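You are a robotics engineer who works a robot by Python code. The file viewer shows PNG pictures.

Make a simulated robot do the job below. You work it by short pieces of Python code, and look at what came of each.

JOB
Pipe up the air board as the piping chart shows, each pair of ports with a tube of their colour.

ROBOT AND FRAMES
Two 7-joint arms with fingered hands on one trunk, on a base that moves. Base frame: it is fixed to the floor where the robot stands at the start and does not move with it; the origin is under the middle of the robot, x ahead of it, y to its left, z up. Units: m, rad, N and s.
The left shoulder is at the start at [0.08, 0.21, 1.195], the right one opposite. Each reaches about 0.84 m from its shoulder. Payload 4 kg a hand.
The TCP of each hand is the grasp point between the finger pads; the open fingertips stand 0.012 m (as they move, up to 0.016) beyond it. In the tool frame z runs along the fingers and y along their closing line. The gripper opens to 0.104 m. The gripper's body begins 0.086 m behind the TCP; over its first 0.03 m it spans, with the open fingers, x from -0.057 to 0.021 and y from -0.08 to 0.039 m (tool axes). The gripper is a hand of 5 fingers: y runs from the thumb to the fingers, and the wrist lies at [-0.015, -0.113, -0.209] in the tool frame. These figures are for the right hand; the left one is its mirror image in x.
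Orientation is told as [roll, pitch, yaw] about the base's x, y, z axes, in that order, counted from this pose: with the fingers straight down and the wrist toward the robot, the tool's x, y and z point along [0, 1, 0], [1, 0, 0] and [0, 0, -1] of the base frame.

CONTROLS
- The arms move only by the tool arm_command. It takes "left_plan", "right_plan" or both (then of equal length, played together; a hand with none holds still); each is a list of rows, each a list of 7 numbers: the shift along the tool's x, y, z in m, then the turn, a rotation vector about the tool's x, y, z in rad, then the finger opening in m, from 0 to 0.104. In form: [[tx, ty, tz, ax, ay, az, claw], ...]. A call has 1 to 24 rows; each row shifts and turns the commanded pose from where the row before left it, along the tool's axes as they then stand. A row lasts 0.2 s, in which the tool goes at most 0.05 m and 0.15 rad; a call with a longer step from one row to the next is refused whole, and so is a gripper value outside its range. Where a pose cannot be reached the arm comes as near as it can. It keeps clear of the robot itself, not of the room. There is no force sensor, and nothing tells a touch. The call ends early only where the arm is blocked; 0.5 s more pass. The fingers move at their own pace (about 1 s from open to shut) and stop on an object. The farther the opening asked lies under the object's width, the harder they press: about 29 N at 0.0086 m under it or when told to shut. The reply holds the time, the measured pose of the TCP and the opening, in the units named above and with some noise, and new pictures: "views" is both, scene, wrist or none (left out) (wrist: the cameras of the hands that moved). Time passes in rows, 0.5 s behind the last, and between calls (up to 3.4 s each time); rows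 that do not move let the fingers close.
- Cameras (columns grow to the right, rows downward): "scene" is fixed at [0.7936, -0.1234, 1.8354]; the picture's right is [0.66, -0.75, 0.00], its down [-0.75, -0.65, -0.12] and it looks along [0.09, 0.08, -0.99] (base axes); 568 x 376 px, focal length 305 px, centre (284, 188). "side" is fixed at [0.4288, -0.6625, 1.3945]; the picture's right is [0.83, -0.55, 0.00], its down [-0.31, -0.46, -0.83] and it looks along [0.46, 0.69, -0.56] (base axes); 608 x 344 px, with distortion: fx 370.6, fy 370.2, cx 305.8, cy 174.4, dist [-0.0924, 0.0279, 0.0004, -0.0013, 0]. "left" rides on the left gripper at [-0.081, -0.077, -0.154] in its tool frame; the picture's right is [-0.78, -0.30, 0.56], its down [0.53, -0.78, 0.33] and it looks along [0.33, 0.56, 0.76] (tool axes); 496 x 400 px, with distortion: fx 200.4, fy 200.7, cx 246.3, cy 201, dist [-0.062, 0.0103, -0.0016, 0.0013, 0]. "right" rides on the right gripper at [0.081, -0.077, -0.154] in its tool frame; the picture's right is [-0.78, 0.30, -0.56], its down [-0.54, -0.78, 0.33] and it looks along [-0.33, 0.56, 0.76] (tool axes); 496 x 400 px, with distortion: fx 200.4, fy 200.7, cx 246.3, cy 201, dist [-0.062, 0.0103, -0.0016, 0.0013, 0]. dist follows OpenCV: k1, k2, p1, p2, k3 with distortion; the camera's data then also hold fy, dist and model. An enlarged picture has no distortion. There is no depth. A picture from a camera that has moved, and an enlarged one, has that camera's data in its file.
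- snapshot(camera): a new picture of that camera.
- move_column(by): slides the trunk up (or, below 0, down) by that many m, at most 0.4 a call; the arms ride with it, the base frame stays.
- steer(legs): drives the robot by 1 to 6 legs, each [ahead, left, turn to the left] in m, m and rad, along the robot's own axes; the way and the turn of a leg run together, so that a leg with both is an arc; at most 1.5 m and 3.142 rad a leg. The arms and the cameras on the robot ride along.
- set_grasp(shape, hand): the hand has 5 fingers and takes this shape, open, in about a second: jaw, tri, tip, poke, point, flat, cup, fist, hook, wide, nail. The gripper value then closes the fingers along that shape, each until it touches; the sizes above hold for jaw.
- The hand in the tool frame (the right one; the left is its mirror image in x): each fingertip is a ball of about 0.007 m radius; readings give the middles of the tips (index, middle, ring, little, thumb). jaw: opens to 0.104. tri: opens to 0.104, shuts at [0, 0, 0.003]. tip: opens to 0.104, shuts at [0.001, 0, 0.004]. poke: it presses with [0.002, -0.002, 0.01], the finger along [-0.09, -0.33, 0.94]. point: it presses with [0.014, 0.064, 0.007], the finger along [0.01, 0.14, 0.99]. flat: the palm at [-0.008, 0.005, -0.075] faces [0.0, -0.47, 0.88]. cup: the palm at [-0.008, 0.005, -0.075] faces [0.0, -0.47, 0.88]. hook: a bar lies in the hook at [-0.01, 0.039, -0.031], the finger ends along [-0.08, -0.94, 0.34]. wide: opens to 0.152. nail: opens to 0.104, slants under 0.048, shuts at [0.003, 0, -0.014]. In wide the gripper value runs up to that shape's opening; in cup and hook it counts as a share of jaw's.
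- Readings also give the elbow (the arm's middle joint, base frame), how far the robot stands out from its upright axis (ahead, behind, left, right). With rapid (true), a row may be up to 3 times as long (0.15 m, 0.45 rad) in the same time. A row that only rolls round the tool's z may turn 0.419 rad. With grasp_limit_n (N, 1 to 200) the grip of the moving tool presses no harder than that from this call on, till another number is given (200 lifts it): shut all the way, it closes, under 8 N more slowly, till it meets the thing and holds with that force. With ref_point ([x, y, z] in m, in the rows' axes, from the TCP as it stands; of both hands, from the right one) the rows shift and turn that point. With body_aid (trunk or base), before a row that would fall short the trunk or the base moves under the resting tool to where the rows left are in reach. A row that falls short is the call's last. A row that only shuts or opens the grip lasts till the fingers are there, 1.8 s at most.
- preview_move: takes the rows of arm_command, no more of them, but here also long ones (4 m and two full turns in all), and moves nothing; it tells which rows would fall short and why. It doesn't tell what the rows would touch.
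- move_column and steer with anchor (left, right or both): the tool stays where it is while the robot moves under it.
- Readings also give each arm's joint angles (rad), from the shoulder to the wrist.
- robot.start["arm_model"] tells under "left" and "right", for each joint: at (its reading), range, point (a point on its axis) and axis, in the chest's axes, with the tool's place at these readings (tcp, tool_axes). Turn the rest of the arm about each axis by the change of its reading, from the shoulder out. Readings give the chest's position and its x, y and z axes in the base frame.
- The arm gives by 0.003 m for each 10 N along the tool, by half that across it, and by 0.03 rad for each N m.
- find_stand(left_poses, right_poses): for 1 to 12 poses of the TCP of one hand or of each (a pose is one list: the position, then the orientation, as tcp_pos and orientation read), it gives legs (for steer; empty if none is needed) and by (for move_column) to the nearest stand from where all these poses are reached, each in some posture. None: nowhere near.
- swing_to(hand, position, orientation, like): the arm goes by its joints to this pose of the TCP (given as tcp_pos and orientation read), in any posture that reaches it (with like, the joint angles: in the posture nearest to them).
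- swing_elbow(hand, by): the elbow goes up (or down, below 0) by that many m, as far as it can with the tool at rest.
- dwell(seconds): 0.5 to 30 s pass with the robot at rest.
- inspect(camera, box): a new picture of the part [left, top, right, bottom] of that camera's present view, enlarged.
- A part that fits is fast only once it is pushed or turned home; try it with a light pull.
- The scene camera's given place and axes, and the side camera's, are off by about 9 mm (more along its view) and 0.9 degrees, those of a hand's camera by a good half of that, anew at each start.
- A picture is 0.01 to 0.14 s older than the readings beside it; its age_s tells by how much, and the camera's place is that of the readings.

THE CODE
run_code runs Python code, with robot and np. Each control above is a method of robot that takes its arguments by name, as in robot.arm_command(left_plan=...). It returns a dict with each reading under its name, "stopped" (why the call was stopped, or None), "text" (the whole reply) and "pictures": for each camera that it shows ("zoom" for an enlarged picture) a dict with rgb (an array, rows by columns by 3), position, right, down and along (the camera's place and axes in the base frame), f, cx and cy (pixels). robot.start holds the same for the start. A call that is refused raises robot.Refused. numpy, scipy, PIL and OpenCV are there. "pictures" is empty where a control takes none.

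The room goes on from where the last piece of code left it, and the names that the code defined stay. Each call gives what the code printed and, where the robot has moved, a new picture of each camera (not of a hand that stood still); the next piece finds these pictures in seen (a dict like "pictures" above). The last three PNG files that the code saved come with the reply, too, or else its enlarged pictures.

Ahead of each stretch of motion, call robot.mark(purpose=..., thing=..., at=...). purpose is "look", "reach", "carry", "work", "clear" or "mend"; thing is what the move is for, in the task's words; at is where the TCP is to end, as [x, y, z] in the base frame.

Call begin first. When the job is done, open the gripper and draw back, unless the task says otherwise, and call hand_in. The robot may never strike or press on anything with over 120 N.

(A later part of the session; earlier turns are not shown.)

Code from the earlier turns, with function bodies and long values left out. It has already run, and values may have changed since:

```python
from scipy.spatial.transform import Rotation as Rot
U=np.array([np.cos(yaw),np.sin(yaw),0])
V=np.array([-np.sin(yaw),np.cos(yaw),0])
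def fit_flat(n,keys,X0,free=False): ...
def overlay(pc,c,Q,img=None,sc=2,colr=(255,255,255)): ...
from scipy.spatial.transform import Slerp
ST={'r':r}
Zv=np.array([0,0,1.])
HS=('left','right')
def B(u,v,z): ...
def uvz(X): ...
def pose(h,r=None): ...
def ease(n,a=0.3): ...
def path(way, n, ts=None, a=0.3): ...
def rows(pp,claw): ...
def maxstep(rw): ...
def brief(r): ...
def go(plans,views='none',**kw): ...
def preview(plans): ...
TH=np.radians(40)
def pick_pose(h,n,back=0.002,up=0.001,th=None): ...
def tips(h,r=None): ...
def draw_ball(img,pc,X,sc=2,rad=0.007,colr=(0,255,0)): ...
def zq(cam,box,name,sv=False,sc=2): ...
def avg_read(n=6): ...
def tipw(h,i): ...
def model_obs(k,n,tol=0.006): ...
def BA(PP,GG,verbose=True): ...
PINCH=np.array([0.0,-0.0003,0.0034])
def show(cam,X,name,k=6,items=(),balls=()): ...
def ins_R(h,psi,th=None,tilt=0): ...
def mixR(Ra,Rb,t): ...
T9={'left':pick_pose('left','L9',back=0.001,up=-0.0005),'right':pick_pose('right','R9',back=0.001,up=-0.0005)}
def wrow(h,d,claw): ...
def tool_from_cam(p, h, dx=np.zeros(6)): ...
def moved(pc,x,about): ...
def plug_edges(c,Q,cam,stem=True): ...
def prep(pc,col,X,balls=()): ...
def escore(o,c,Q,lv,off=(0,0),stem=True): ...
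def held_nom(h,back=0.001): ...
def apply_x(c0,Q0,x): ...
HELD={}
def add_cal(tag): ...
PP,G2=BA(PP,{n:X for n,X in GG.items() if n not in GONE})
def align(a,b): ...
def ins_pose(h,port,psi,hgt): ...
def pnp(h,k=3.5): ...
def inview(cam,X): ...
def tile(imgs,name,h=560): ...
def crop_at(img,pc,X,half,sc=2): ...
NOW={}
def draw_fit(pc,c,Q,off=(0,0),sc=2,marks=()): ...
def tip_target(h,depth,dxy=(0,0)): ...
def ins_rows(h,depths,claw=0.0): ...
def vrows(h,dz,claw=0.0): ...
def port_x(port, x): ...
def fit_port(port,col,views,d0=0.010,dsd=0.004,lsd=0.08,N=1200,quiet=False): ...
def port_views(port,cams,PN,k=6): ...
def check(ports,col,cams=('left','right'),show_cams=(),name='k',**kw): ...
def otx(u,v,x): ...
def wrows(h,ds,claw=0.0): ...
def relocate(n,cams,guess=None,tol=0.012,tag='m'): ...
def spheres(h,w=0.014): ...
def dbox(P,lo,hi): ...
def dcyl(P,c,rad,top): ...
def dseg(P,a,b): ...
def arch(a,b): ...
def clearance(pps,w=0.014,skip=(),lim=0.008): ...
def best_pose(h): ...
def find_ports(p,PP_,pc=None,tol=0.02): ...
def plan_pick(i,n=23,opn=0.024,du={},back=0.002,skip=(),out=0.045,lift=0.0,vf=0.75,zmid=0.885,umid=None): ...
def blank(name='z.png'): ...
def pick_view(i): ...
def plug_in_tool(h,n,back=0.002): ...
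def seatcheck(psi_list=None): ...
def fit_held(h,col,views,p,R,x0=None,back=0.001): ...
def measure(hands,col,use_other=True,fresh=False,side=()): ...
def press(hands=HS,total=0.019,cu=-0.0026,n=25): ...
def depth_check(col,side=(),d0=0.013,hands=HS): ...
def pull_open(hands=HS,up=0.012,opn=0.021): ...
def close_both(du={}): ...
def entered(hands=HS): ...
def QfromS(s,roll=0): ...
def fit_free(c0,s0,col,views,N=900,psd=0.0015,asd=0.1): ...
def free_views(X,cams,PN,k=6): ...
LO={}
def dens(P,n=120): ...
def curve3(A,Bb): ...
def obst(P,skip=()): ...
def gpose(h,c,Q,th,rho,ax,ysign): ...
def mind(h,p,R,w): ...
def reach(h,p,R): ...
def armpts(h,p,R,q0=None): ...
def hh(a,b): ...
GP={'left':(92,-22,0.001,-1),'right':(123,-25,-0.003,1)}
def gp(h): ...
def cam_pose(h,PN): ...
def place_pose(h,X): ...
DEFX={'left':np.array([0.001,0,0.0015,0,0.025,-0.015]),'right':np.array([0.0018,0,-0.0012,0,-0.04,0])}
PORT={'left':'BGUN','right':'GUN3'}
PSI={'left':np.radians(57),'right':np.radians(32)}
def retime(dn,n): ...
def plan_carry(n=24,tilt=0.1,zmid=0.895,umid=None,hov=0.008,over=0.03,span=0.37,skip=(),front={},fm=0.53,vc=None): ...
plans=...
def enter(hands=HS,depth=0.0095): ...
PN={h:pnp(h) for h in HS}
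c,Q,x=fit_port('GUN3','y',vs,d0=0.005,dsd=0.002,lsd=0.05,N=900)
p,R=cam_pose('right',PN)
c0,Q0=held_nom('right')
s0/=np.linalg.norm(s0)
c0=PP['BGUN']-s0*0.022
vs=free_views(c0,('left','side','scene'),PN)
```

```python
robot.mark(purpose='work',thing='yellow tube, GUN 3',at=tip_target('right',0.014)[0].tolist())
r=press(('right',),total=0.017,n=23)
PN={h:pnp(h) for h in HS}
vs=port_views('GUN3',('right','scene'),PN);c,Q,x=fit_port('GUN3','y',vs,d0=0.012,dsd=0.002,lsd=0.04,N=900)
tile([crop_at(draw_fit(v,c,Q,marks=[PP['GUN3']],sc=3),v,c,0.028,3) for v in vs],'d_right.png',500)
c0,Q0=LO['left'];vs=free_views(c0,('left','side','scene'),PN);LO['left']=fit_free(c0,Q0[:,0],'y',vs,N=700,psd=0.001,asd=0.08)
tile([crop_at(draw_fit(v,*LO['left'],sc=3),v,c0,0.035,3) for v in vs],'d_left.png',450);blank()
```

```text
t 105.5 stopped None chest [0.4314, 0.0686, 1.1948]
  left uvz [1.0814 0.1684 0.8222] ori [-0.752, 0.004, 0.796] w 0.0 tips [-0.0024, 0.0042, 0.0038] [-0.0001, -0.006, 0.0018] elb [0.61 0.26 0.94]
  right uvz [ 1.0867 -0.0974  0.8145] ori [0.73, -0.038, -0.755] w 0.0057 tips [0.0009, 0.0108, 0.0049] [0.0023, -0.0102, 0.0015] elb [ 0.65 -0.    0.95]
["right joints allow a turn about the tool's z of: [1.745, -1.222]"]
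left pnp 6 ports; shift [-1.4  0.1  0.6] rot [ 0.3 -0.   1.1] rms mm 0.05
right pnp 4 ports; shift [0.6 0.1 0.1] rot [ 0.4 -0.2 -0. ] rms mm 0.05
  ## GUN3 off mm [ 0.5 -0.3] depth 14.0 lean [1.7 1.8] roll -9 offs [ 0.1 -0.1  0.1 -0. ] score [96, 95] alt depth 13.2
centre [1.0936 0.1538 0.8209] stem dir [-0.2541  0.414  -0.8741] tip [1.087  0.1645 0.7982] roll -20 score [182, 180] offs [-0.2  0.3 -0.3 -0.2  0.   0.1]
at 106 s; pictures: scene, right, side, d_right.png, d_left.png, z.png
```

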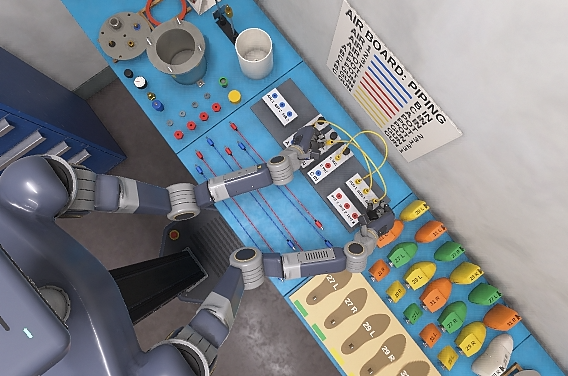

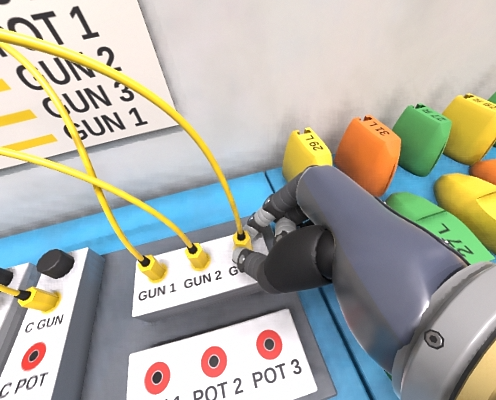

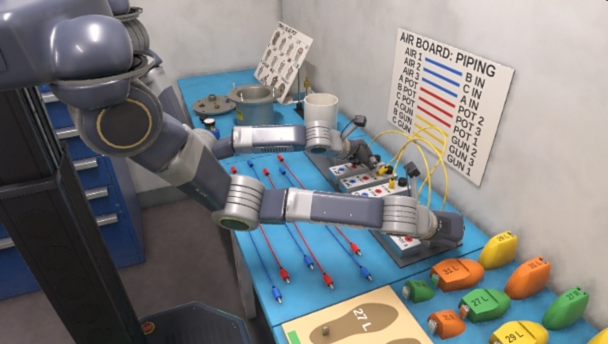

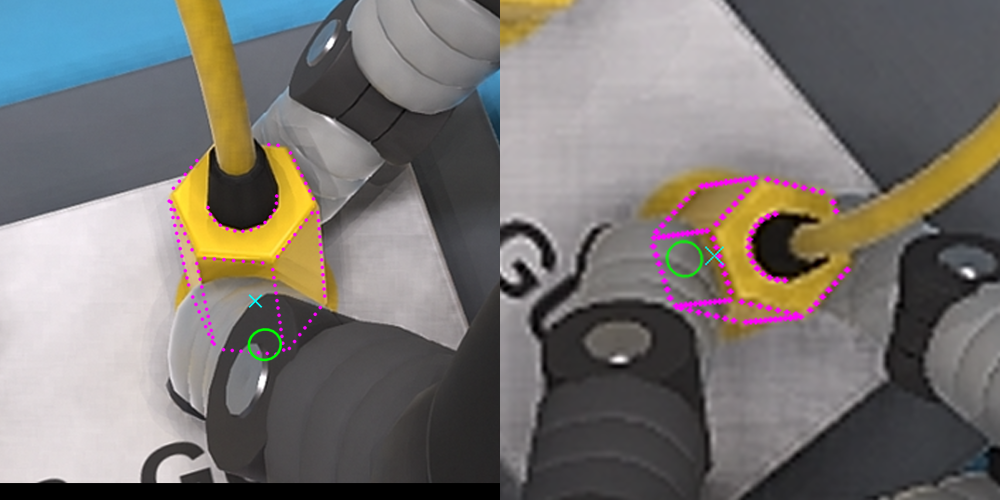

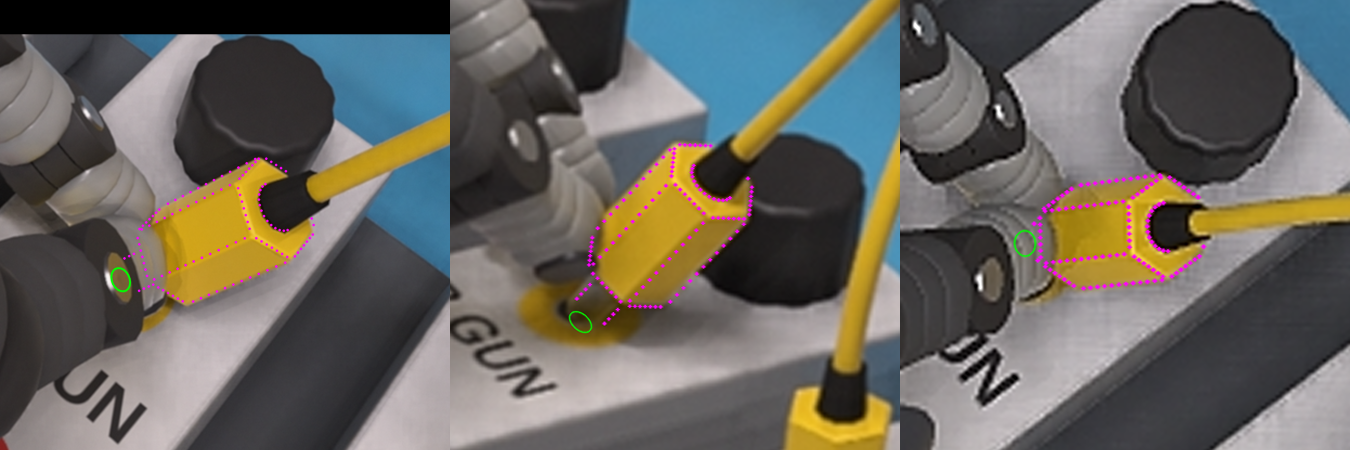

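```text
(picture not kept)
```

```python
C0=np.array(ST['r']['chest position']);CA=np.array(ST['r']['chest axes']).T
c,Q=LO['left'];s=Q[:,0];e=QfromS(s)[:,1];vr=np.degrees(np.arctan2(np.cross(e,Q[:,1])@s,e@Q[:,1]));print('vertex at',vr)
A=align(s,-Zv);tip=c+0.026*s
for th_ in(42,48,52):
    for rho in(-55,-45,-35,-5,3,10):
        p,R=gpose('left',c,Q,np.radians(th_),np.radians(rho),-0.004,-1)
        p2,R2=PP['BGUN']-0.017*Zv+A@(p-tip),A@R
        print(th_,rho,'psi',round(np.degrees(np.arctan2(R2[:,1]@V,R2[:,1]@U))),mind('left',p,R,0.021),reach('left',p,R),'| end',mind('left',p2,R2,0.014))
```

```text
vertex at -25.595430226167597
42 -55 psi 87 ((0.0091, 'CGUN', 'tm'), (-0.02, 'tube1', 'cam')) (0.0387, 0.02) | end ((0.0048, 'blkB', 'tt'), (0.0291, 'tube1', 'cam'))
42 -45 psi 77 ((0.0084, 'knob0.16', 'it'), (-0.0092, 'tube1', 'cam')) (0.0191, 0.02) | end ((0.0048, 'blkB', 'tt'), (0.0268, 'tube0', 'ipip'))
42 -35 psi 67 ((0.0058, 'knob0.16', 'it'), (0.003, 'tube1', 'cam')) (0.0011, 0.02) | end ((0.0048, 'blkB', 'tt'), (0.0229, 'tube0', 'ipip'))
42 -5 psi 37 ((-0.0004, 'knob0.16', 'it'), (-0.0052, 'tube0', 'palm')) (0.0001, 0.65) | end ((0.0048, 'blkB', 'tt'), (0.001, 'tube0', 'mmcp'))
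42 3 psi 29 ((-0.0017, 'knob0.16', 'it'), (-0.0149, 'tube0', 'palm')) (0.0001, 0.67) | end ((-0.0009, 'AGUN', 'rpp'), (-0.0076, 'tube0', 'mmcp'))
42 10 psi 22 ((-0.0027, 'knob0.16', 'it'), (-0.0233, 'tube0', 'palm')) (0.0001, 0.65) | end ((-0.0049, 'AGUN', 'rpp'), (-0.0112, 'tube0', 'mmcp'))
48 -55 psi 87 ((0.0094, 'blkB', 'tt'), (-0.0021, 'tube1', 'cam')) (0.0302, 0.02) | end ((0.0036, 'blkB', 'lpip'), (0.0334, 'tube0', 'ipip'))
48 -45 psi 77 ((0.0084, 'knob0.16', 'it'), (0.0103, 'tube1', 'cam')) (0.0094, 0.02) | end ((0.0036, 'blkB', 'lpip'), (0.0275, 'tube0', 'ipip'))
48 -35 psi 67 ((0.0058, 'knob0.16', 'it'), (0.0221, 'tube1', 'cam')) (0.0002, 0.31) | end ((0.0048, 'blkB', 'tt'), (0.0227, 'tube0', 'ipip'))
48 -5 psi 37 ((-0.0004, 'knob0.16', 'it'), (-0.0025, 'tube0', 'rmcp')) (0.0001, 0.77) | end ((0.0036, 'blkA', 'lpip'), (0.0024, 'tube0', 'mpp'))
48 3 psi 29 ((-0.0016, 'knob0.16', 'it'), (-0.011, 'tube0', 'palm')) (0.0001, 0.77) | end ((-0.0021, 'AGUN', 'rpp'), (-0.0047, 'tube0', 'mmcp'))
48 10 psi 22 ((-0.0027, 'knob0.16', 'it'), (-0.0205, 'tube0', 'palm')) (0.0001, 0.75) | end ((-0.01, 'AGUN', 'rpp'), (-0.0098, 'tube0', 'mmcp'))
52 -55 psi 87 ((0.0094, 'blkB', 'tt'), (0.0106, 'tube1', 'cam')) (0.0251, 0.02) | end ((-0.001, 'blkB', 'lpip'), (0.0345, 'tube0', 'ipip'))
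52 -45 psi 77 ((0.0084, 'knob0.16', 'it'), (0.0202, 'tube1', 'tm')) (0.0035, 0.02) | end ((-0.001, 'blkB', 'lpip'), (0.0282, 'tube0', 'ipip'))
52 -35 psi 67 ((0.0058, 'knob0.16', 'it'), (0.0252, 'tube0', 'imcp')) (0.0001, 0.43) | end ((0.0036, 'blkA', 'lpip'), (0.0228, 'tube0', 'ipip'))
52 -5 psi 37 ((-0.0004, 'knob0.16', 'it'), (-0.0007, 'tube0', 'rmcp')) (0.0001, 0.83) | end ((-0.001, 'blkA', 'lpip'), (0.0025, 'tube0', 'mpp'))
52 3 psi 29 ((-0.0016, 'knob0.16', 'it'), (-0.008, 'tube0', 'rmcp')) (0.0001, 0.83) | end ((-0.0052, 'AGUN', 'rpp'), (-0.0026, 'tube0', 'mmcp'))
52 10 psi 22 ((-0.0027, 'knob0.16', 'it'), (-0.0178, 'tube0', 'palm')) (0.0001, 0.8) | end ((-0.0098, 'AGUN', 'rpp'), (-0.0075, 'tube0', 'mmcp'))
at 106 s; pictures: none, as the robot has not moved
```

```python
GP['left']=(48,-38,-0.004,-1)
p,R=gp('left');p0,R0=cam_pose('left',PN)
pp=path([(p0,R0),(p0-0.012*R0[:,2]+0.002*Zv,R0),(p-0.022*R[:,2],mixR(R0,R,0.8)),(p-0.012*R[:,2],R)],9,ts=[0,0.3,0.75,1],a=0.2)
pl=rows(pp,[0,0,0.012,0.022,0.022,0.022,0.022,0.022,0.022]);print(maxstep(pl));clearance({'left':pp},0.022,skip=('BGUN',))
pr=wrows('right',[(0.0008,0,0.004),(0.0008,0,0.004),(0.0004,0,0.004)]+[(0,0,0)]*6,[0,0,0,0]+[0.021]*5)
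robot.mark(purpose='mend',thing='yellow tube, B GUN',at=p.tolist())
r=go({'left':pl,'right':pr})
PN={h:pnp(h) for h in HS}
vs=port_views('GUN3',('right','scene'),PN);c,Q,x=fit_port('GUN3','y',vs,d0=0.013,dsd=0.002,lsd=0.04,N=700)
tile([crop_at(draw_fit(v,c,Q,marks=[PP['GUN3']],sc=3),v,c,0.028,3) for v in vs],'d_right.png',400)
c0,Q0=LO['left'];vs=free_views(c0,('left','side'),PN);LO['left']=fit_free(c0,Q0[:,0],'y',vs,N=900,psd=0.0015,asd=0.1)
tile([crop_at(draw_fit(v,*LO['left'],sc=3),v,c0,0.035,3) for v in vs],'d_left.png',500);blank()
```

```text
(np.float64(0.011172890933977662), np.float64(0.14333848541563582))
 clear left {}
t 109.3 stopped None chest [0.434, 0.0658, 1.195]
  left uvz [1.0896 0.1482 0.8388] ori [-0.421, -0.303, 0.955] w 0.0224 tips [0.0002, 0.0179, 0.0038] [-0.0002, -0.0187, 0.0022] elb [0.68 0.21 1.02]
  right uvz [ 1.0872 -0.0961  0.8177] ori [0.721, -0.026, -0.751] w 0.0242 tips [0.0015, 0.0179, 0.0042] [-0.0002, -0.019, 0.0034] elb [ 0.65 -0.    0.95]
["left joints allow a turn about the tool's z of: [3.316, -0.175]", "right joints allow a turn about the tool's z of: [1.745, -1.396]"]
left pnp 3 ports; shift [-1.  -0.6 -0. ] rot [-0.   0.1 -0.3] rms mm 0.05
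right pnp 4 ports; shift [-0.7 -0.1  0.6] rot [ 0.5 -0.   0.4] rms mm 0.03
  ## GUN3 off mm [ 0.5 -0.1] depth 13.6 lean [1.8 0.9] roll -10 offs [ 0.1 -0.   0.1 -0.1] score [124, 124] alt depth 13.8
centre [1.0917 0.1548 0.8223] stem dir [-0.3514  0.5993 -0.7192] tip [1.0826 0.1704 0.8036] roll -25 score [26, 23] offs [-0.4 -0.   0.4  0.3]
at 109 s; pictures: scene, right, left, side, d_right.png, d_left.png, z.png
```

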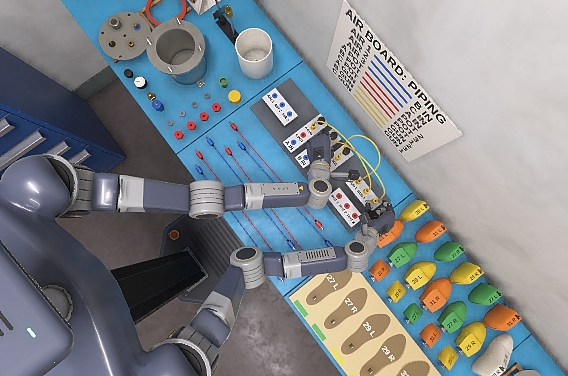

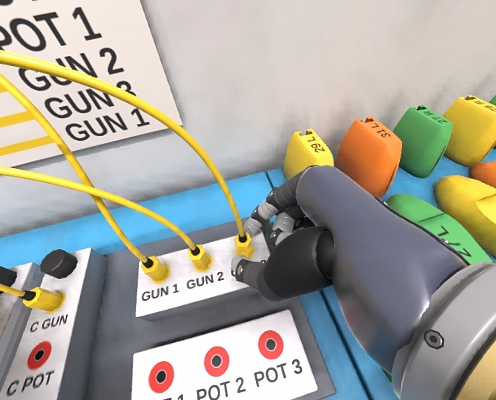

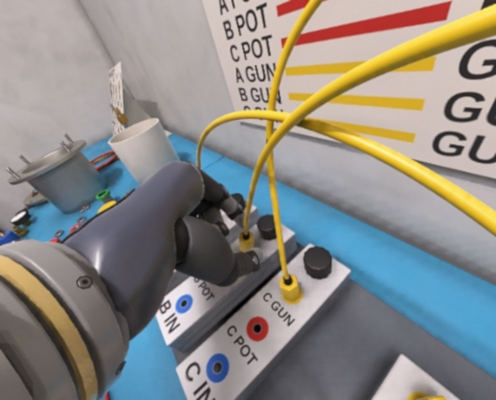

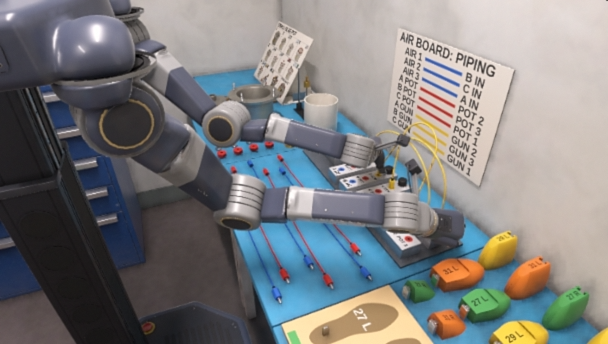

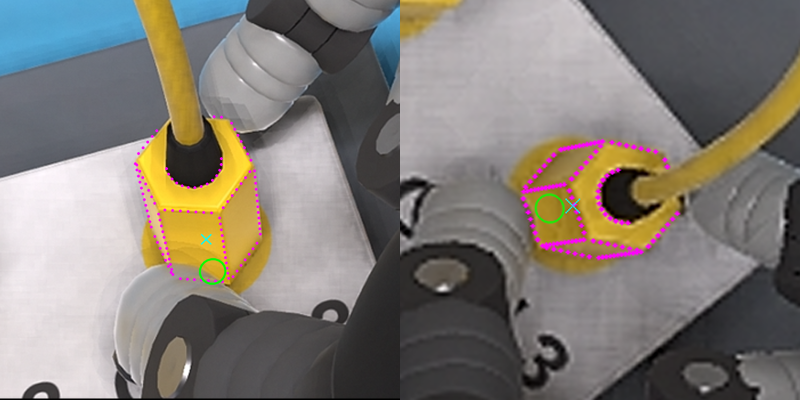

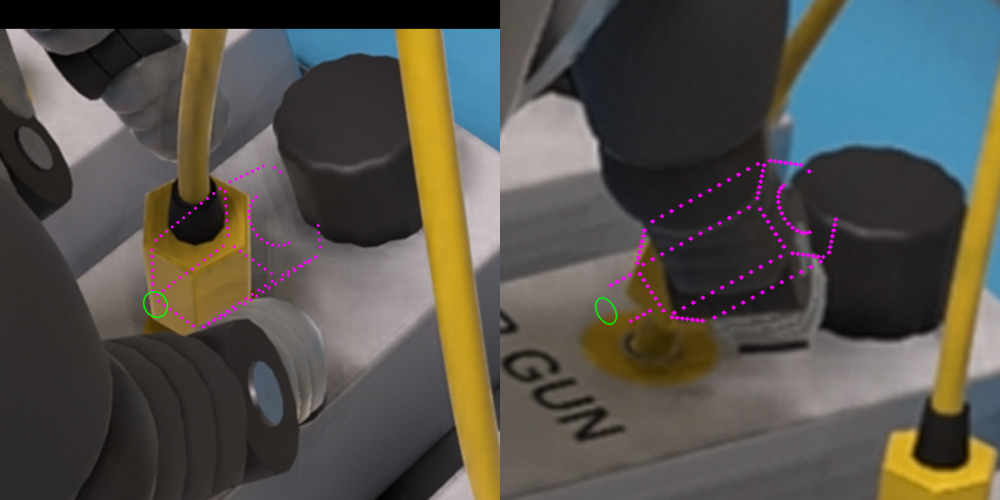

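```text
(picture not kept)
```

```python
best=None
vs=free_views(PP['BGUN']+0.02*Zv,('left','scene'),PN)
for s0 in[B(0,0,-1),B(0,0.2,-1),B(-0.15,0.15,-1)]:
    s0=s0/np.linalg.norm(s0);LO['left']=fit_free(PP['BGUN']-s0*0.022,s0,'y',vs[:1],N=900,psd=0.0012,asd=0.08)
c,Q,x=fit_port('BGUN','y',vs[:1],d0=0.004,dsd=0.001,lsd=0.13,N=1500)
tile([crop_at(draw_fit(v,c,Q,marks=[PP['BGUN']],sc=3),v,c,0.03,3) for v in vs+free_views(c,('side','right'),PN)],'d_left.png',480);blank()
```

```text
code58:3: RuntimeWarning: invalid value encountered in divide
  s=s/np.linalg.norm(s);y=np.cross(Zv,s);y/=np.linalg.norm(y);return np.stack([s,y,np.cross(s,y)],1)@Rot.from_rotvec([roll,0,0]).as_matrix()
Traceback (most recent call last):
  File "code81", line 5, in <module>
    s0=s0/np.linalg.norm(s0);LO['left']=fit_free(PP['BGUN']-s0*0.022,s0,'y',vs[:1],N=900,psd=0.0012,asd=0.08)
                                        ~~~~~~~~^^^^^^^^^^^^^^^^^^^^^^^^^^^^^^^^^^^^^^^^^^^^^^^^^^^^^^^^^^^^^
  File "code58", line 18, in fit_free
    print('centre',uvz(c),'stem dir',uvz(Q[:,0]),'tip',uvz(c+0.026*Q[:,0]),'roll',round(np.degrees(x[3])),'score',[round(float(-s.fun)) for s in S],'offs',(x[6:]*1e3).round(1))
                                                                                                                   ~~~~~^^^^^^^^^^^^^^^
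ValueError: cannot convert float NaN to integer
at 109 s; pictures: 1333_zoom.png, 1335_zoom.png
```

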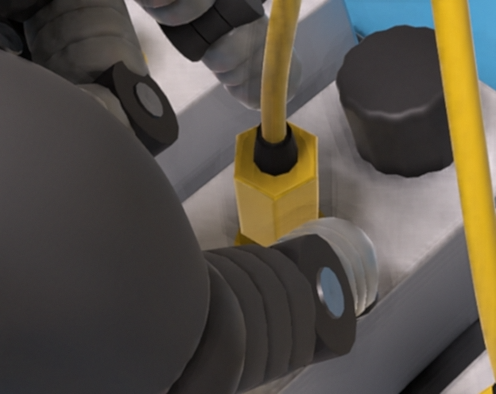

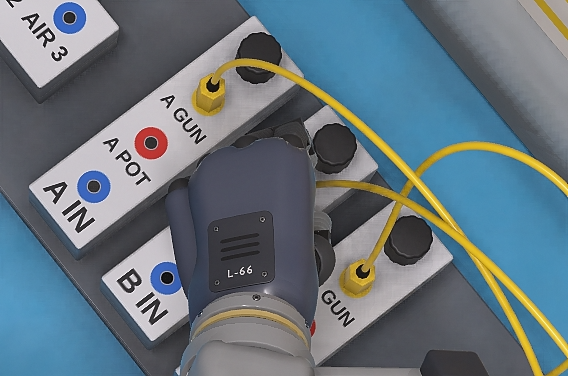

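```python
vs=port_views('BGUN',('left',),PN)
c,Q,x=fit_port('BGUN','y',vs,d0=0.004,dsd=0.001,lsd=0.13,N=2000)
tile([crop_at(draw_fit(v,c,Q,marks=[PP['BGUN']],sc=3),v,c,0.03,3) for v in vs+free_views(c,('side','right'),PN)],'d_left.png',500);blank()
print(uvz(c),uvz(Q[:,0]),'vertex heading',np.degrees(np.arctan2(Q[:,1]@V,Q[:,1]@U)))
```

```text
## BGUN off mm [0.2 0.2] depth 4.4 lean [-3.2 16.8] roll 12 offs [ 0.  -0.1] score [54, 54] alt depth 3.5
[1.0876 0.158  0.821 ] [-0.0536  0.2889 -0.9558] vertex heading -11.302820593100545
at 109 s; pictures: d_left.png, z.png
```

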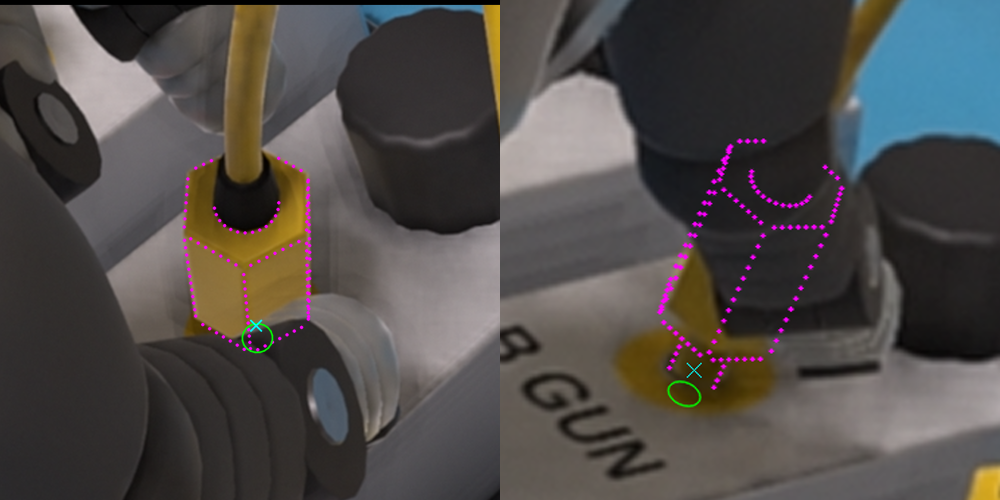

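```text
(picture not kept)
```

```python
import inspect as _i
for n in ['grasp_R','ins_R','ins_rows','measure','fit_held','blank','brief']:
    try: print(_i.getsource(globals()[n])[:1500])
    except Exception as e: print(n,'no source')
print('PINCH',PINCH,'TH',np.degrees(TH),'DEFX',DEFX)
LO['left']=(c,Q)
print(uvz(c),uvz(Q[:,0]),uvz(c+0.026*Q[:,0]-PP['BGUN']))
PN={h:pnp(h) for h in HS}
vs=free_views(c,['left','right','side'],PN)
tile([crop_at(draw_fit(v,c,Q,marks=[PP['BGUN']],sc=3),v,c,0.04,3) for v in vs],'a.png',520)
```

```text
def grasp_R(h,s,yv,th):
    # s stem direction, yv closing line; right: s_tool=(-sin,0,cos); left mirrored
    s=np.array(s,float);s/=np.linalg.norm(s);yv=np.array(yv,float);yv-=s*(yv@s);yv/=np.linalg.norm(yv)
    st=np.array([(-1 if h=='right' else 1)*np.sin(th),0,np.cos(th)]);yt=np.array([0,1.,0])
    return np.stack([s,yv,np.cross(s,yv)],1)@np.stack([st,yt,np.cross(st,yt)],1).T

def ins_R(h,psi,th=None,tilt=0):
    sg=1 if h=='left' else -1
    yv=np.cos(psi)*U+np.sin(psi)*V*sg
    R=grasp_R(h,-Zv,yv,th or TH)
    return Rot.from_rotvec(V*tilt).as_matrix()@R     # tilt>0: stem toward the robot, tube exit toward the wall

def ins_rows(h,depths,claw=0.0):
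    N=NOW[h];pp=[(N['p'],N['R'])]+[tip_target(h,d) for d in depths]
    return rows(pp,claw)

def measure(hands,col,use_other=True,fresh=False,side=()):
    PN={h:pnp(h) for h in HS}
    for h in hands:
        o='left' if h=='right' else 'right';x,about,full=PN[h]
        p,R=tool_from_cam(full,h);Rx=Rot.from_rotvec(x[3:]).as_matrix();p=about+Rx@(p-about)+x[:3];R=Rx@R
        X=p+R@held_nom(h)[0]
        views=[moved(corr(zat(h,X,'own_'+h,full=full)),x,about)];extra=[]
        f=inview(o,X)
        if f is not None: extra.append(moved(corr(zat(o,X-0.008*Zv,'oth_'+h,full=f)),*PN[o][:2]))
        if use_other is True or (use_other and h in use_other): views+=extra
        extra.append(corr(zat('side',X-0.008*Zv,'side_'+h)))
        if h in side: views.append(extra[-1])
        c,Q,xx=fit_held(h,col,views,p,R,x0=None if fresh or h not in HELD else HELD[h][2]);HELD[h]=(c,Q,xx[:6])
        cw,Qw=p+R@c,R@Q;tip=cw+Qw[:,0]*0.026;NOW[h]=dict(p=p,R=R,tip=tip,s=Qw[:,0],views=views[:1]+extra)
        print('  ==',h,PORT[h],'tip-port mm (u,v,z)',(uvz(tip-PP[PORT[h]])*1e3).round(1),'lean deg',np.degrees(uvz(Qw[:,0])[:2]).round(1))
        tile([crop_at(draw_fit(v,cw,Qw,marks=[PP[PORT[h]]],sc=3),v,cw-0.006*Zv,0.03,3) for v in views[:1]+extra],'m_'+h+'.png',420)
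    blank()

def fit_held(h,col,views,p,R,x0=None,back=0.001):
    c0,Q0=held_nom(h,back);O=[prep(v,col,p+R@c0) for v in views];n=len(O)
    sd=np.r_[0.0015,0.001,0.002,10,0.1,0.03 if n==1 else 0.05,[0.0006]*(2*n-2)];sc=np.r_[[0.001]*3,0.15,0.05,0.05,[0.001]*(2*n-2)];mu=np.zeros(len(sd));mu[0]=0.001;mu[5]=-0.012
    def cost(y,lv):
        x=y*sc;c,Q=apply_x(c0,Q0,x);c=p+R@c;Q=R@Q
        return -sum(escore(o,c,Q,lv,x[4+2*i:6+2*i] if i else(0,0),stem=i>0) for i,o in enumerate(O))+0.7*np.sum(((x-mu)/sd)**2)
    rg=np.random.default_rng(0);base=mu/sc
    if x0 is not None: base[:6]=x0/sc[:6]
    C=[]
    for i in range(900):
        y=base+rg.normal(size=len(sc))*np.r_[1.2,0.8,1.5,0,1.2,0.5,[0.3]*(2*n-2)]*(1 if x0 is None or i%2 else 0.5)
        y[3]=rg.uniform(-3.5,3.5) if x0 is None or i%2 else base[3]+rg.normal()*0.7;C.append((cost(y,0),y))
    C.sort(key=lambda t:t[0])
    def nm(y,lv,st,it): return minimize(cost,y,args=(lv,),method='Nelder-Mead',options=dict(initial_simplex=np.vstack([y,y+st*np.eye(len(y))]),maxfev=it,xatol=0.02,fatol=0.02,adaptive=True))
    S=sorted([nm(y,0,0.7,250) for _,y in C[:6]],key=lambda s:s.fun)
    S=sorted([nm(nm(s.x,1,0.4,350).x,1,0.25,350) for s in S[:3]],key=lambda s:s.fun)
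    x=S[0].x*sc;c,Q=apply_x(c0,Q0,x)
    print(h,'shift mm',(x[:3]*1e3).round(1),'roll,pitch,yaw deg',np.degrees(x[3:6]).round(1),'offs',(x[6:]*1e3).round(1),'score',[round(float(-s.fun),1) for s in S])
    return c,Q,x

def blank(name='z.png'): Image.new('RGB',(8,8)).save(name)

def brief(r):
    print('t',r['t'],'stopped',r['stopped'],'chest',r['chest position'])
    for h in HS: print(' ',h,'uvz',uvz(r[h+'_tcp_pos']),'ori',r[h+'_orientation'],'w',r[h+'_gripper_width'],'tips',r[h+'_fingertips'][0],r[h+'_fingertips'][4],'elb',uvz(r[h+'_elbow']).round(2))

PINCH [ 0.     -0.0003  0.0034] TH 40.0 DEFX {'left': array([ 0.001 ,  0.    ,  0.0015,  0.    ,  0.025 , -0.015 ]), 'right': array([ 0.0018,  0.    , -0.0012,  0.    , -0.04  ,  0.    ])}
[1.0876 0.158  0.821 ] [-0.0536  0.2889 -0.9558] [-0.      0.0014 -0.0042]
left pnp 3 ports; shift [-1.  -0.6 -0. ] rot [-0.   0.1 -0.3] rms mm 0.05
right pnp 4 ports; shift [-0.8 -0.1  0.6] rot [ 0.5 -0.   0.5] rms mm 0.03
at 109 s; pictures: a.png
```

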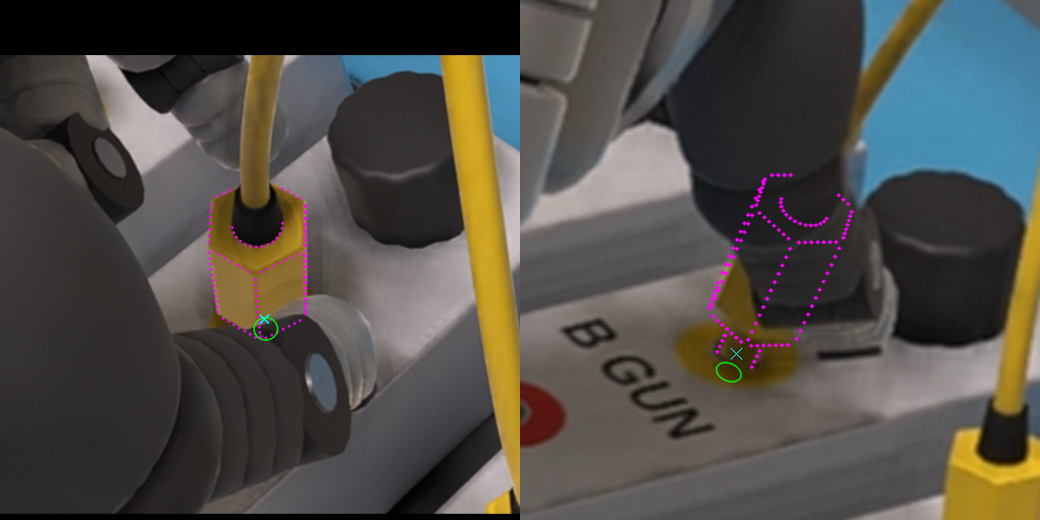

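```python
print([v['cam'] for v in vs])
h='left';p0,R0=cam_pose(h,PN);print('now',uvz(p0),'y head',np.degrees(np.arctan2(*uvz(R0[:,1])[1::-1])).round(1),'z',uvz(R0[:,2]),'th',np.degrees(np.arccos(R0[:,2]@Q[:,0])).round(1))
print('plug in tool',((c-p0)@R0*1e3).round(1),'s in tool',(Q[:,0]@R0).round(3))
def flat_err(Q,y):
    # angle between closing line and nearest flat normal (Q[:,1] is a flat normal)
    a=np.degrees(np.arctan2(y@Q[:,2],y@Q[:,1]));return round(float((a+30)%60-30),1)
print('flat err now',flat_err(Q,R0[:,1]))
for th in(40,45):
  for rho in(-50,-58,-64,-68,-74):
    p,R=gpose(h,c,Q,np.radians(th),np.radians(rho),-0.003,-1)
    Ra=align(Q[:,0],-Zv);tip=c+0.026*Q[:,0];R2=Ra@R;p2=PP['BGUN']-0.014*Zv+Ra@(p-tip)
    print(th,rho,'flat',flat_err(Q,R[:,1]),'turn',np.degrees(Rot.from_matrix(R0.T@R).magnitude()).round(1),'d',(uvz(p-p0)*1e3).round(1),mind(h,p,R,0.022),reach(h,p,R),'| psi',np.degrees(np.arctan2(*uvz(R2[:,1])[1::-1])).round(0),mind(h,p2,R2,0.021),reach(h,p2,R2))
```

```text
['left', 'side']
now [1.0882 0.15   0.8383] y head 66.0 z [ 0.4848  0.08   -0.8709] th 33.9
plug in tool [11.1  1.6 15.5] s in tool [ 0.556 -0.052  0.83 ]
flat err now -19.9
40 -50 flat -12.7 turn 10.0 d [ -2.    7.6 -11.5] ((0.0094, 'knob0.16', 'it'), (0.0229, 'tube0', 'imcp')) (0.0001, 0.66) | psi 61.0 ((0.0068, 'blkB', 'tt'), (0.0194, 'tube0', 'ipp')) (0.0001, 0.88)
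40 -58 flat -20.7 turn 6.9 d [ -2.2   7.4 -11.5] ((0.0109, 'blkB', 'tt'), (0.0285, 'tube0', 'imcp')) (0.0, 0.48) | psi 69.0 ((0.0068, 'blkB', 'tt'), (0.0218, 'tube0', 'ipip')) (0.0001, 0.77)
40 -64 flat -26.7 turn 9.6 d [ -2.3   7.2 -11.6] ((0.0107, 'blkB', 'tt'), (0.029, 'tube1', 'tm')) (0.0, 0.28) | psi 75.0 ((0.0068, 'blkB', 'tt'), (0.0239, 'tube0', 'ipip')) (0.0, 0.66)
40 -68 flat 29.3 turn 12.7 d [ -2.3   7.1 -11.6] ((0.0105, 'blkB', 'tt'), (0.0266, 'tube1', 'tm')) (0.0002, 0.06) | psi 79.0 ((0.0068, 'blkB', 'tt'), (0.0257, 'tube0', 'ipip')) (0.0, 0.58)
40 -74 flat 23.3 turn 18.0 d [ -2.4   6.8 -11.7] ((0.0103, 'blkB', 'tt'), (0.0199, 'tube1', 'cam')) (0.0114, 0.02) | psi 85.0 ((0.0068, 'blkB', 'tt'), (0.0263, 'tube1', 'cam')) (0.0, 0.42)
45 -50 flat -12.7 turn 13.8 d [ -2.2   7.8 -11.6] ((0.0093, 'knob0.16', 'it'), (0.0258, 'tube0', 'imcp')) (0.0001, 0.73) | psi 61.0 ((0.0068, 'blkB', 'tt'), (0.0196, 'tube0', 'ipip')) (0.0001, 0.91)
45 -58 flat -20.7 turn 11.6 d [ -2.4   7.5 -11.7] ((0.0109, 'blkB', 'tt'), (0.0323, 'tube0', 'imcp')) (0.0, 0.57) | psi 69.0 ((0.0068, 'blkB', 'tt'), (0.0221, 'tube0', 'ipip')) (0.0001, 0.77)
45 -64 flat -26.7 turn 13.3 d [ -2.5   7.3 -11.8] ((0.0107, 'blkB', 'tt'), (0.0308, 'tube1', 'tip')) (0.0, 0.39) | psi 75.0 ((0.0068, 'blkB', 'tt'), (0.0248, 'tube0', 'ipip')) (0.0, 0.64)
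45 -68 flat 29.3 turn 15.6 d [ -2.5   7.2 -11.8] ((0.0105, 'blkB', 'tt'), (0.0291, 'tube1', 'tip')) (0.0001, 0.23) | psi 79.0 ((0.0068, 'blkB', 'tt'), (0.0268, 'tube0', 'ipip')) (0.0, 0.55)
45 -74 flat 23.3 turn 20.2 d [ -2.6   6.9 -11.9] ((0.0103, 'blkB', 'tt'), (0.0254, 'tube1', 'tm')) (0.0064, 0.02) | psi 85.0 ((0.0068, 'blkB', 'tt'), (0.0301, 'tube0', 'ipip')) (0.0, 0.41)
at 109 s; pictures: none, as the robot has not moved
```

```python
h='left';p,R=gpose(h,c,Q,np.radians(44),np.radians(-63),-0.003,-1)
pp=path([(p0,R0),(p,R)],5,a=0.3);pl=rows(pp,0.022)
for a,b in pp: print(((c-a)@b*1e3).round(1),mind(h,a,b,0.022))
robot.mark(purpose='mend',thing='loose yellow plug in port B GUN',at=p.tolist())
r=go({h:pl})
PN={k:pnp(k) for k in HS}
vs=free_views(c,['left','right','side'],PN);c1,Q1=fit_free(c,Q[:,0],'y',vs[:1],psd=0.0008,asd=0.04)
pc_,Rc_=cam_pose(h,PN)
for cc in (c,c1):
    d=cc-(pc_+Rc_@PINCH);s=Q[:,0];y=Rc_[:,1];print('plug-pinch axial,y,third',(np.array([d@s,d@y,d@np.cross(s,y)])*1e3).round(1))
tile([crop_at(draw_fit(v,c1,Q1,marks=[PP['BGUN']],sc=3),v,c,0.04,3) for v in vs],'a.png',520);blank()
```

```text
[11.1  1.6 15.5] ((0.0183, 'knob0.16', 'it'), (0.0202, 'tube0', 'imcp'))
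[10.1  1.5 14. ] ((0.0173, 'knob0.16', 'it'), (0.0222, 'tube0', 'imcp'))
[ 8.   1.1 11.4] ((0.0155, 'knob0.16', 'it'), (0.0258, 'tube1', 'tm'))
[5.8 0.6 8.9] ((0.0142, 'knob0.16', 'it'), (0.028, 'tube1', 'tm'))
[3.4 0.1 6.6] ((0.0121, 'blkB', 'tt'), (0.0301, 'tube1', 'tip'))
[ 2.1 -0.3  5.6] ((0.0107, 'blkB', 'tt'), (0.031, 'tube1', 'tip'))
t 110.8 stopped None chest [0.434, 0.0659, 1.195]
  left uvz [1.0849 0.1566 0.8264] ori [-0.633, -0.274, 1.073] w 0.0224 tips [0.0002, 0.0179, 0.0038] [-0.0002, -0.0187, 0.0022] elb [0.66 0.22 0.99]
  right uvz [ 1.0872 -0.0961  0.8176] ori [0.721, -0.026, -0.751] w 0.0242 tips [0.0015, 0.0179, 0.0042] [-0.0002, -0.019, 0.0034] elb [ 0.65 -0.    0.95]
["left joints allow a turn about the tool's z of: [1.396, -0.349]"]
left pnp 2 ports; shift [-1.6  0.1  0.2] rot [-0.   0.1 -0.1] rms mm 0.04
right pnp 4 ports; shift [-0.8 -0.   0.6] rot [ 0.5 -0.   0.5] rms mm 0.03
centre [1.0879 0.1575 0.8219] stem dir [-0.0393  0.3076 -0.9507] tip [1.0869 0.1655 0.7972] roll 21 score [66, 66] offs [-0.  0.]
plug-pinch axial,y,third [ 3.1 -0.2  0.2]
plug-pinch axial,y,third [ 2.1 -0.4  0.6]
at 111 s; pictures: scene, left, side, a.png, z.png
```

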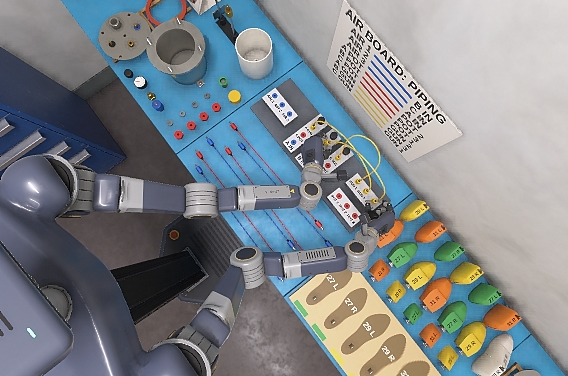

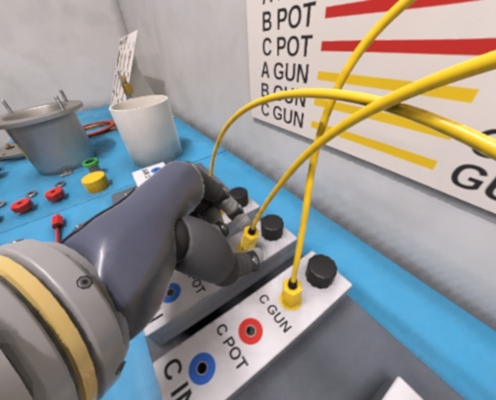

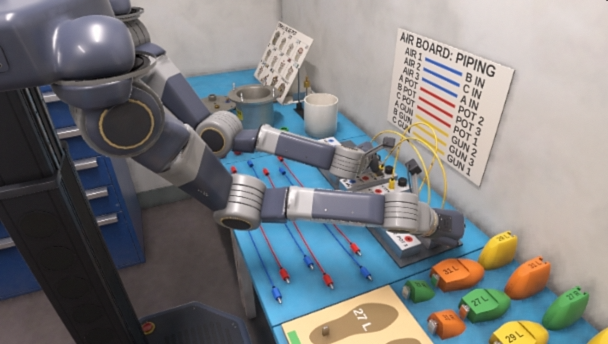

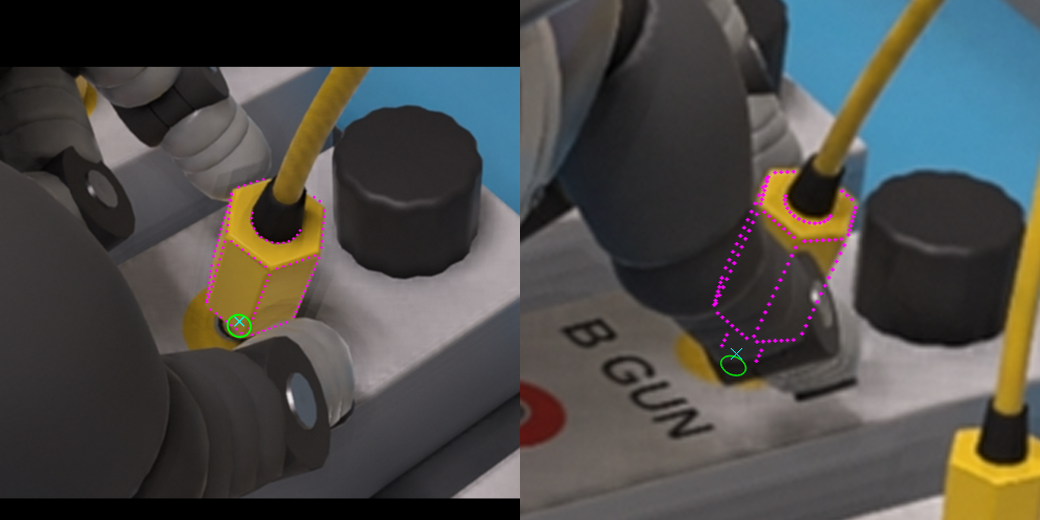

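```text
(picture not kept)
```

```python
h='left';s=Q[:,0];y=Rc_[:,1];t3=np.cross(s,y);d=Rc_.T@(0.0006*t3)
robot.mark(purpose='mend',thing='loose yellow plug in port B GUN',at=(pc_).tolist())
r=go({h:[[*map(float,d),0,0,0,0.0],[0,0,0,0,0,0,0.0]]},grasp_limit_n=8)
t=np.array(r['left_fingertips']);print('gap',np.linalg.norm(t[0]-t[4]))
PORT['left']='BGUN'
TH=np.radians(44)
measure(('left',),'y',fresh=True,side=('left',))
TH=np.radians(40)
```

```text
t 112.3 stopped None chest [0.434, 0.0659, 1.195]
  left uvz [1.0849 0.1564 0.8263] ori [-0.63, -0.271, 1.073] w 0.0121 tips [-0.0009, 0.0122, 0.0042] [0.0, -0.0115, 0.0037] elb [0.66 0.22 1.  ]
  right uvz [ 1.0872 -0.0961  0.8176] ori [0.721, -0.026, -0.751] w 0.0242 tips [0.0015, 0.0179, 0.0042] [-0.0002, -0.019, 0.0034] elb [ 0.65 -0.    0.95]
["left joints allow a turn about the tool's z of: [1.396, -0.349]"]
gap 0.023722352328552916
left pnp 2 ports; shift [-1.7  0.2  0.3] rot [-0.   0.1 -0.2] rms mm 0.04
right pnp 4 ports; shift [-0.8 -0.   0.6] rot [ 0.5 -0.   0.5] rms mm 0.04
left shift mm [0.1 0.5 0.3] roll,pitch,yaw deg [32.2  1.8 -1.1] offs [-0.1 -0.2] score [91.2, 90.5, 90.3]
  == left BGUN tip-port mm (u,v,z) [-0.5  0.8 -2.5] lean deg [-4.9 16.4]
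at 112 s; pictures: scene, left, side, m_left.png, z.png
```

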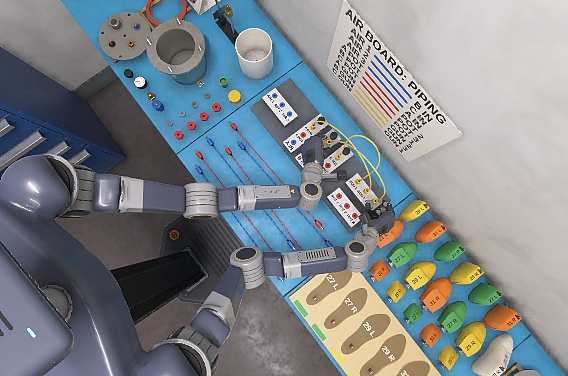

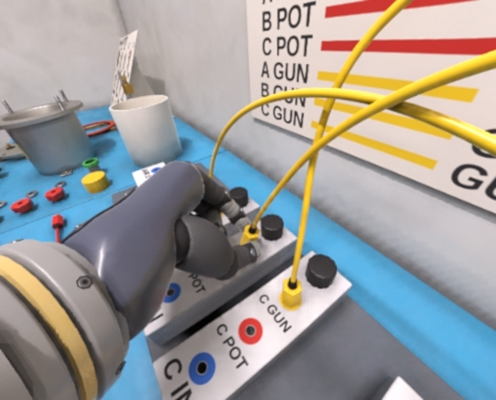

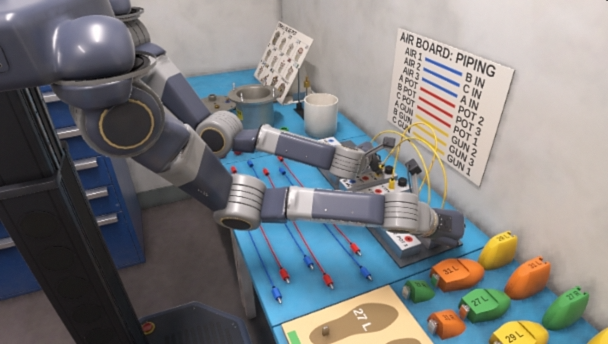

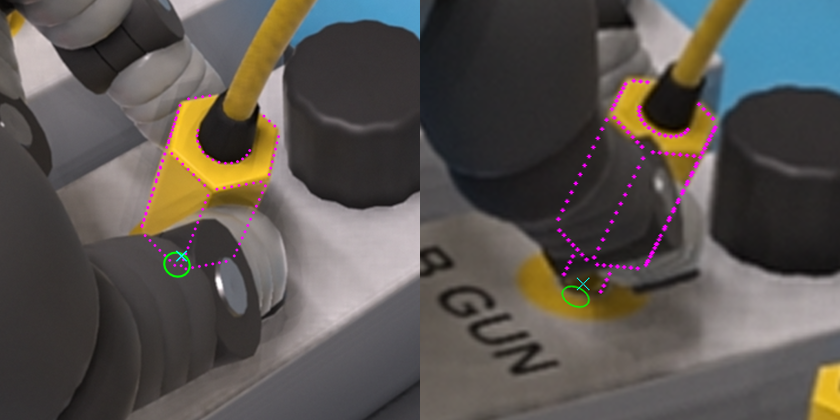

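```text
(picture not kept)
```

```python
h='left';N=NOW[h];ch,Qh=HELD[h][:2];tt=ch+0.026*Qh[:,0]
p1,R1=tip_target(h,0.003);tip1=p1+R1@tt
pp=[(N['p'],N['R'])]
for a in(0.15,0.42,0.72,1.0):
    Ra=mixR(N['R'],R1,a);pp.append(((1-a)*N['tip']+a*tip1-Ra@tt,Ra))
pp+=[tip_target(h,0.005),tip_target(h,0.007)]
pl=rows(pp,0.0);print(maxstep(pl),[mind(h,*x,0.014) for x in pp[::2]],reach(h,*pp[-1]))
robot.mark(purpose='work',thing='yellow plug into port B GUN',at=pp[-1][0].tolist())
r=go({h:pl},grasp_limit_n=8)
TH=np.radians(44);measure(('left',),'y',side=('left',));TH=np.radians(40);entered(('left',))
```

```text
(np.float64(0.0024290204921588888), np.float64(0.09121699069618296)) [((0.0118, 'blkB', 'tt'), (0.033, 'tube1', 'tm')), ((0.0138, 'blkB', 'tt'), (0.0307, 'tube0', 'ipip')), ((0.0158, 'knob0.16', 'it'), (0.0247, 'tube0', 'ipip')), ((0.0118, 'blkB', 'tt'), (0.0253, 'tube0', 'ipip'))] (0.0, 0.64)
t 114.0 stopped None chest [0.4328, 0.0681, 1.1958]
  left uvz [1.0842 0.1652 0.8243] ori [-0.8, -0.017, 1.098] w 0.0121 tips [-0.0008, 0.0125, 0.0029] [0.0, -0.0115, 0.0037] elb [0.63 0.24 0.96]
  right uvz [ 1.0871 -0.096   0.8177] ori [0.718, -0.025, -0.751] w 0.0242 tips [0.0015, 0.0179, 0.0042] [-0.0002, -0.019, 0.0034] elb [ 0.65 -0.    0.95]
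["left joints allow a turn about the tool's z of: [1.571, -1.571]"]
left pnp 4 ports; shift [-1.9  1.4  0.5] rot [ 0.3  0.1 -1.2] rms mm 0.04
right pnp 4 ports; shift [-0.8 -0.   0.7] rot [ 0.5 -0.   0.5] rms mm 0.03
left shift mm [-0.2  1.1  1. ] roll,pitch,yaw deg [28.4  0.3 -0.4] offs [ 0.3 -0.7] score [82.1, 82.0, 81.3]
  == left BGUN tip-port mm (u,v,z) [ 1.3  1.  -5.4] lean deg [1.6 0.1]
entered True
at 114 s; pictures: scene, left, side, m_left.png, z.png
```

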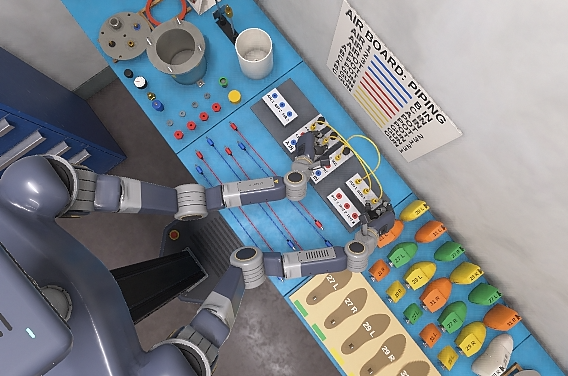

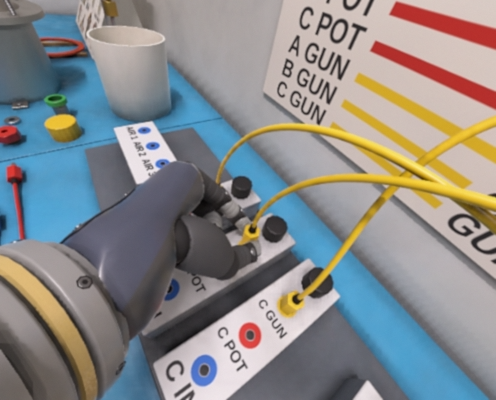

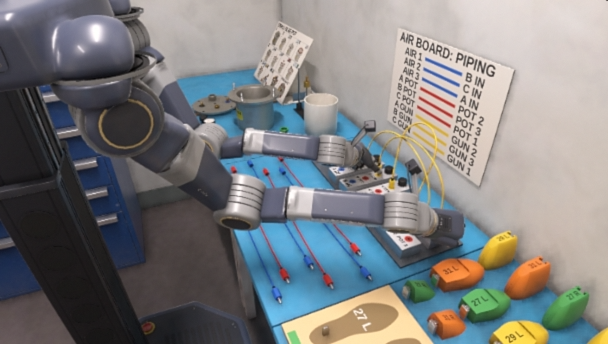

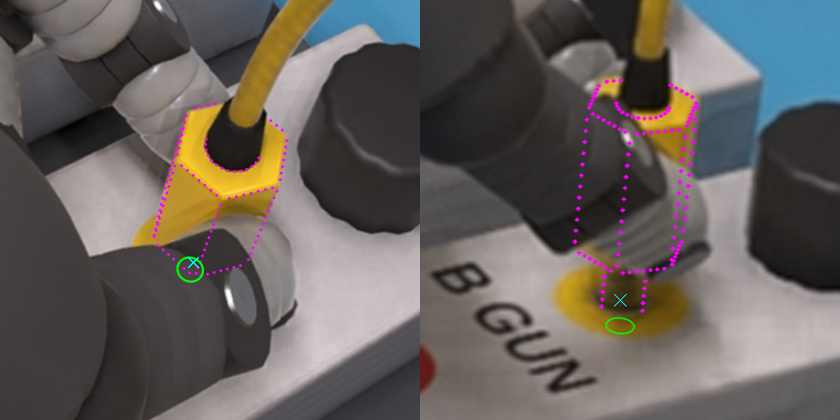

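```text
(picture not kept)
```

```python
robot.mark(purpose='work',thing='press yellow plug home in port B GUN',at=(pose('left')[0]-0.009*Zv).tolist())
r=press(('left',),total=0.019,cu=-0.0026,n=25)
depth_check('y',side=('left',),hands=('left',))
```

```text
t 115.4 stopped None chest [0.4311, 0.069, 1.1943]
  left uvz [1.0832 0.1649 0.813 ] ori [-0.812, -0.019, 1.099] w 0.0115 tips [-0.0008, 0.0125, 0.0029] [-0.0024, -0.0108, 0.0022] elb [0.63 0.24 0.96]
  right uvz [ 1.0867 -0.096   0.818 ] ori [0.718, -0.025, -0.751] w 0.0242 tips [0.0015, 0.0179, 0.0042] [-0.0002, -0.019, 0.0034] elb [0.65 0.   0.95]
["left joints allow a turn about the tool's z of: [2.793, -1.396]"]
left pnp 5 ports; shift [-0.6  1.2 -0. ] rot [ 0.3 -0.  -0.7] rms mm 0.03
right pnp 4 ports; shift [-0.2 -0.2  0.1] rot [ 0.2 -0.  -0.3] rms mm 0.03
  ## BGUN off mm [0.1 0.3] depth 13.5 lean [ 0.8 -1.1] roll 15 offs [-0.2 -0.1  0.1 -0. ] score [84, 84] alt depth 13.5
at 115 s; pictures: scene, left, side, d_left.png, z.png
```

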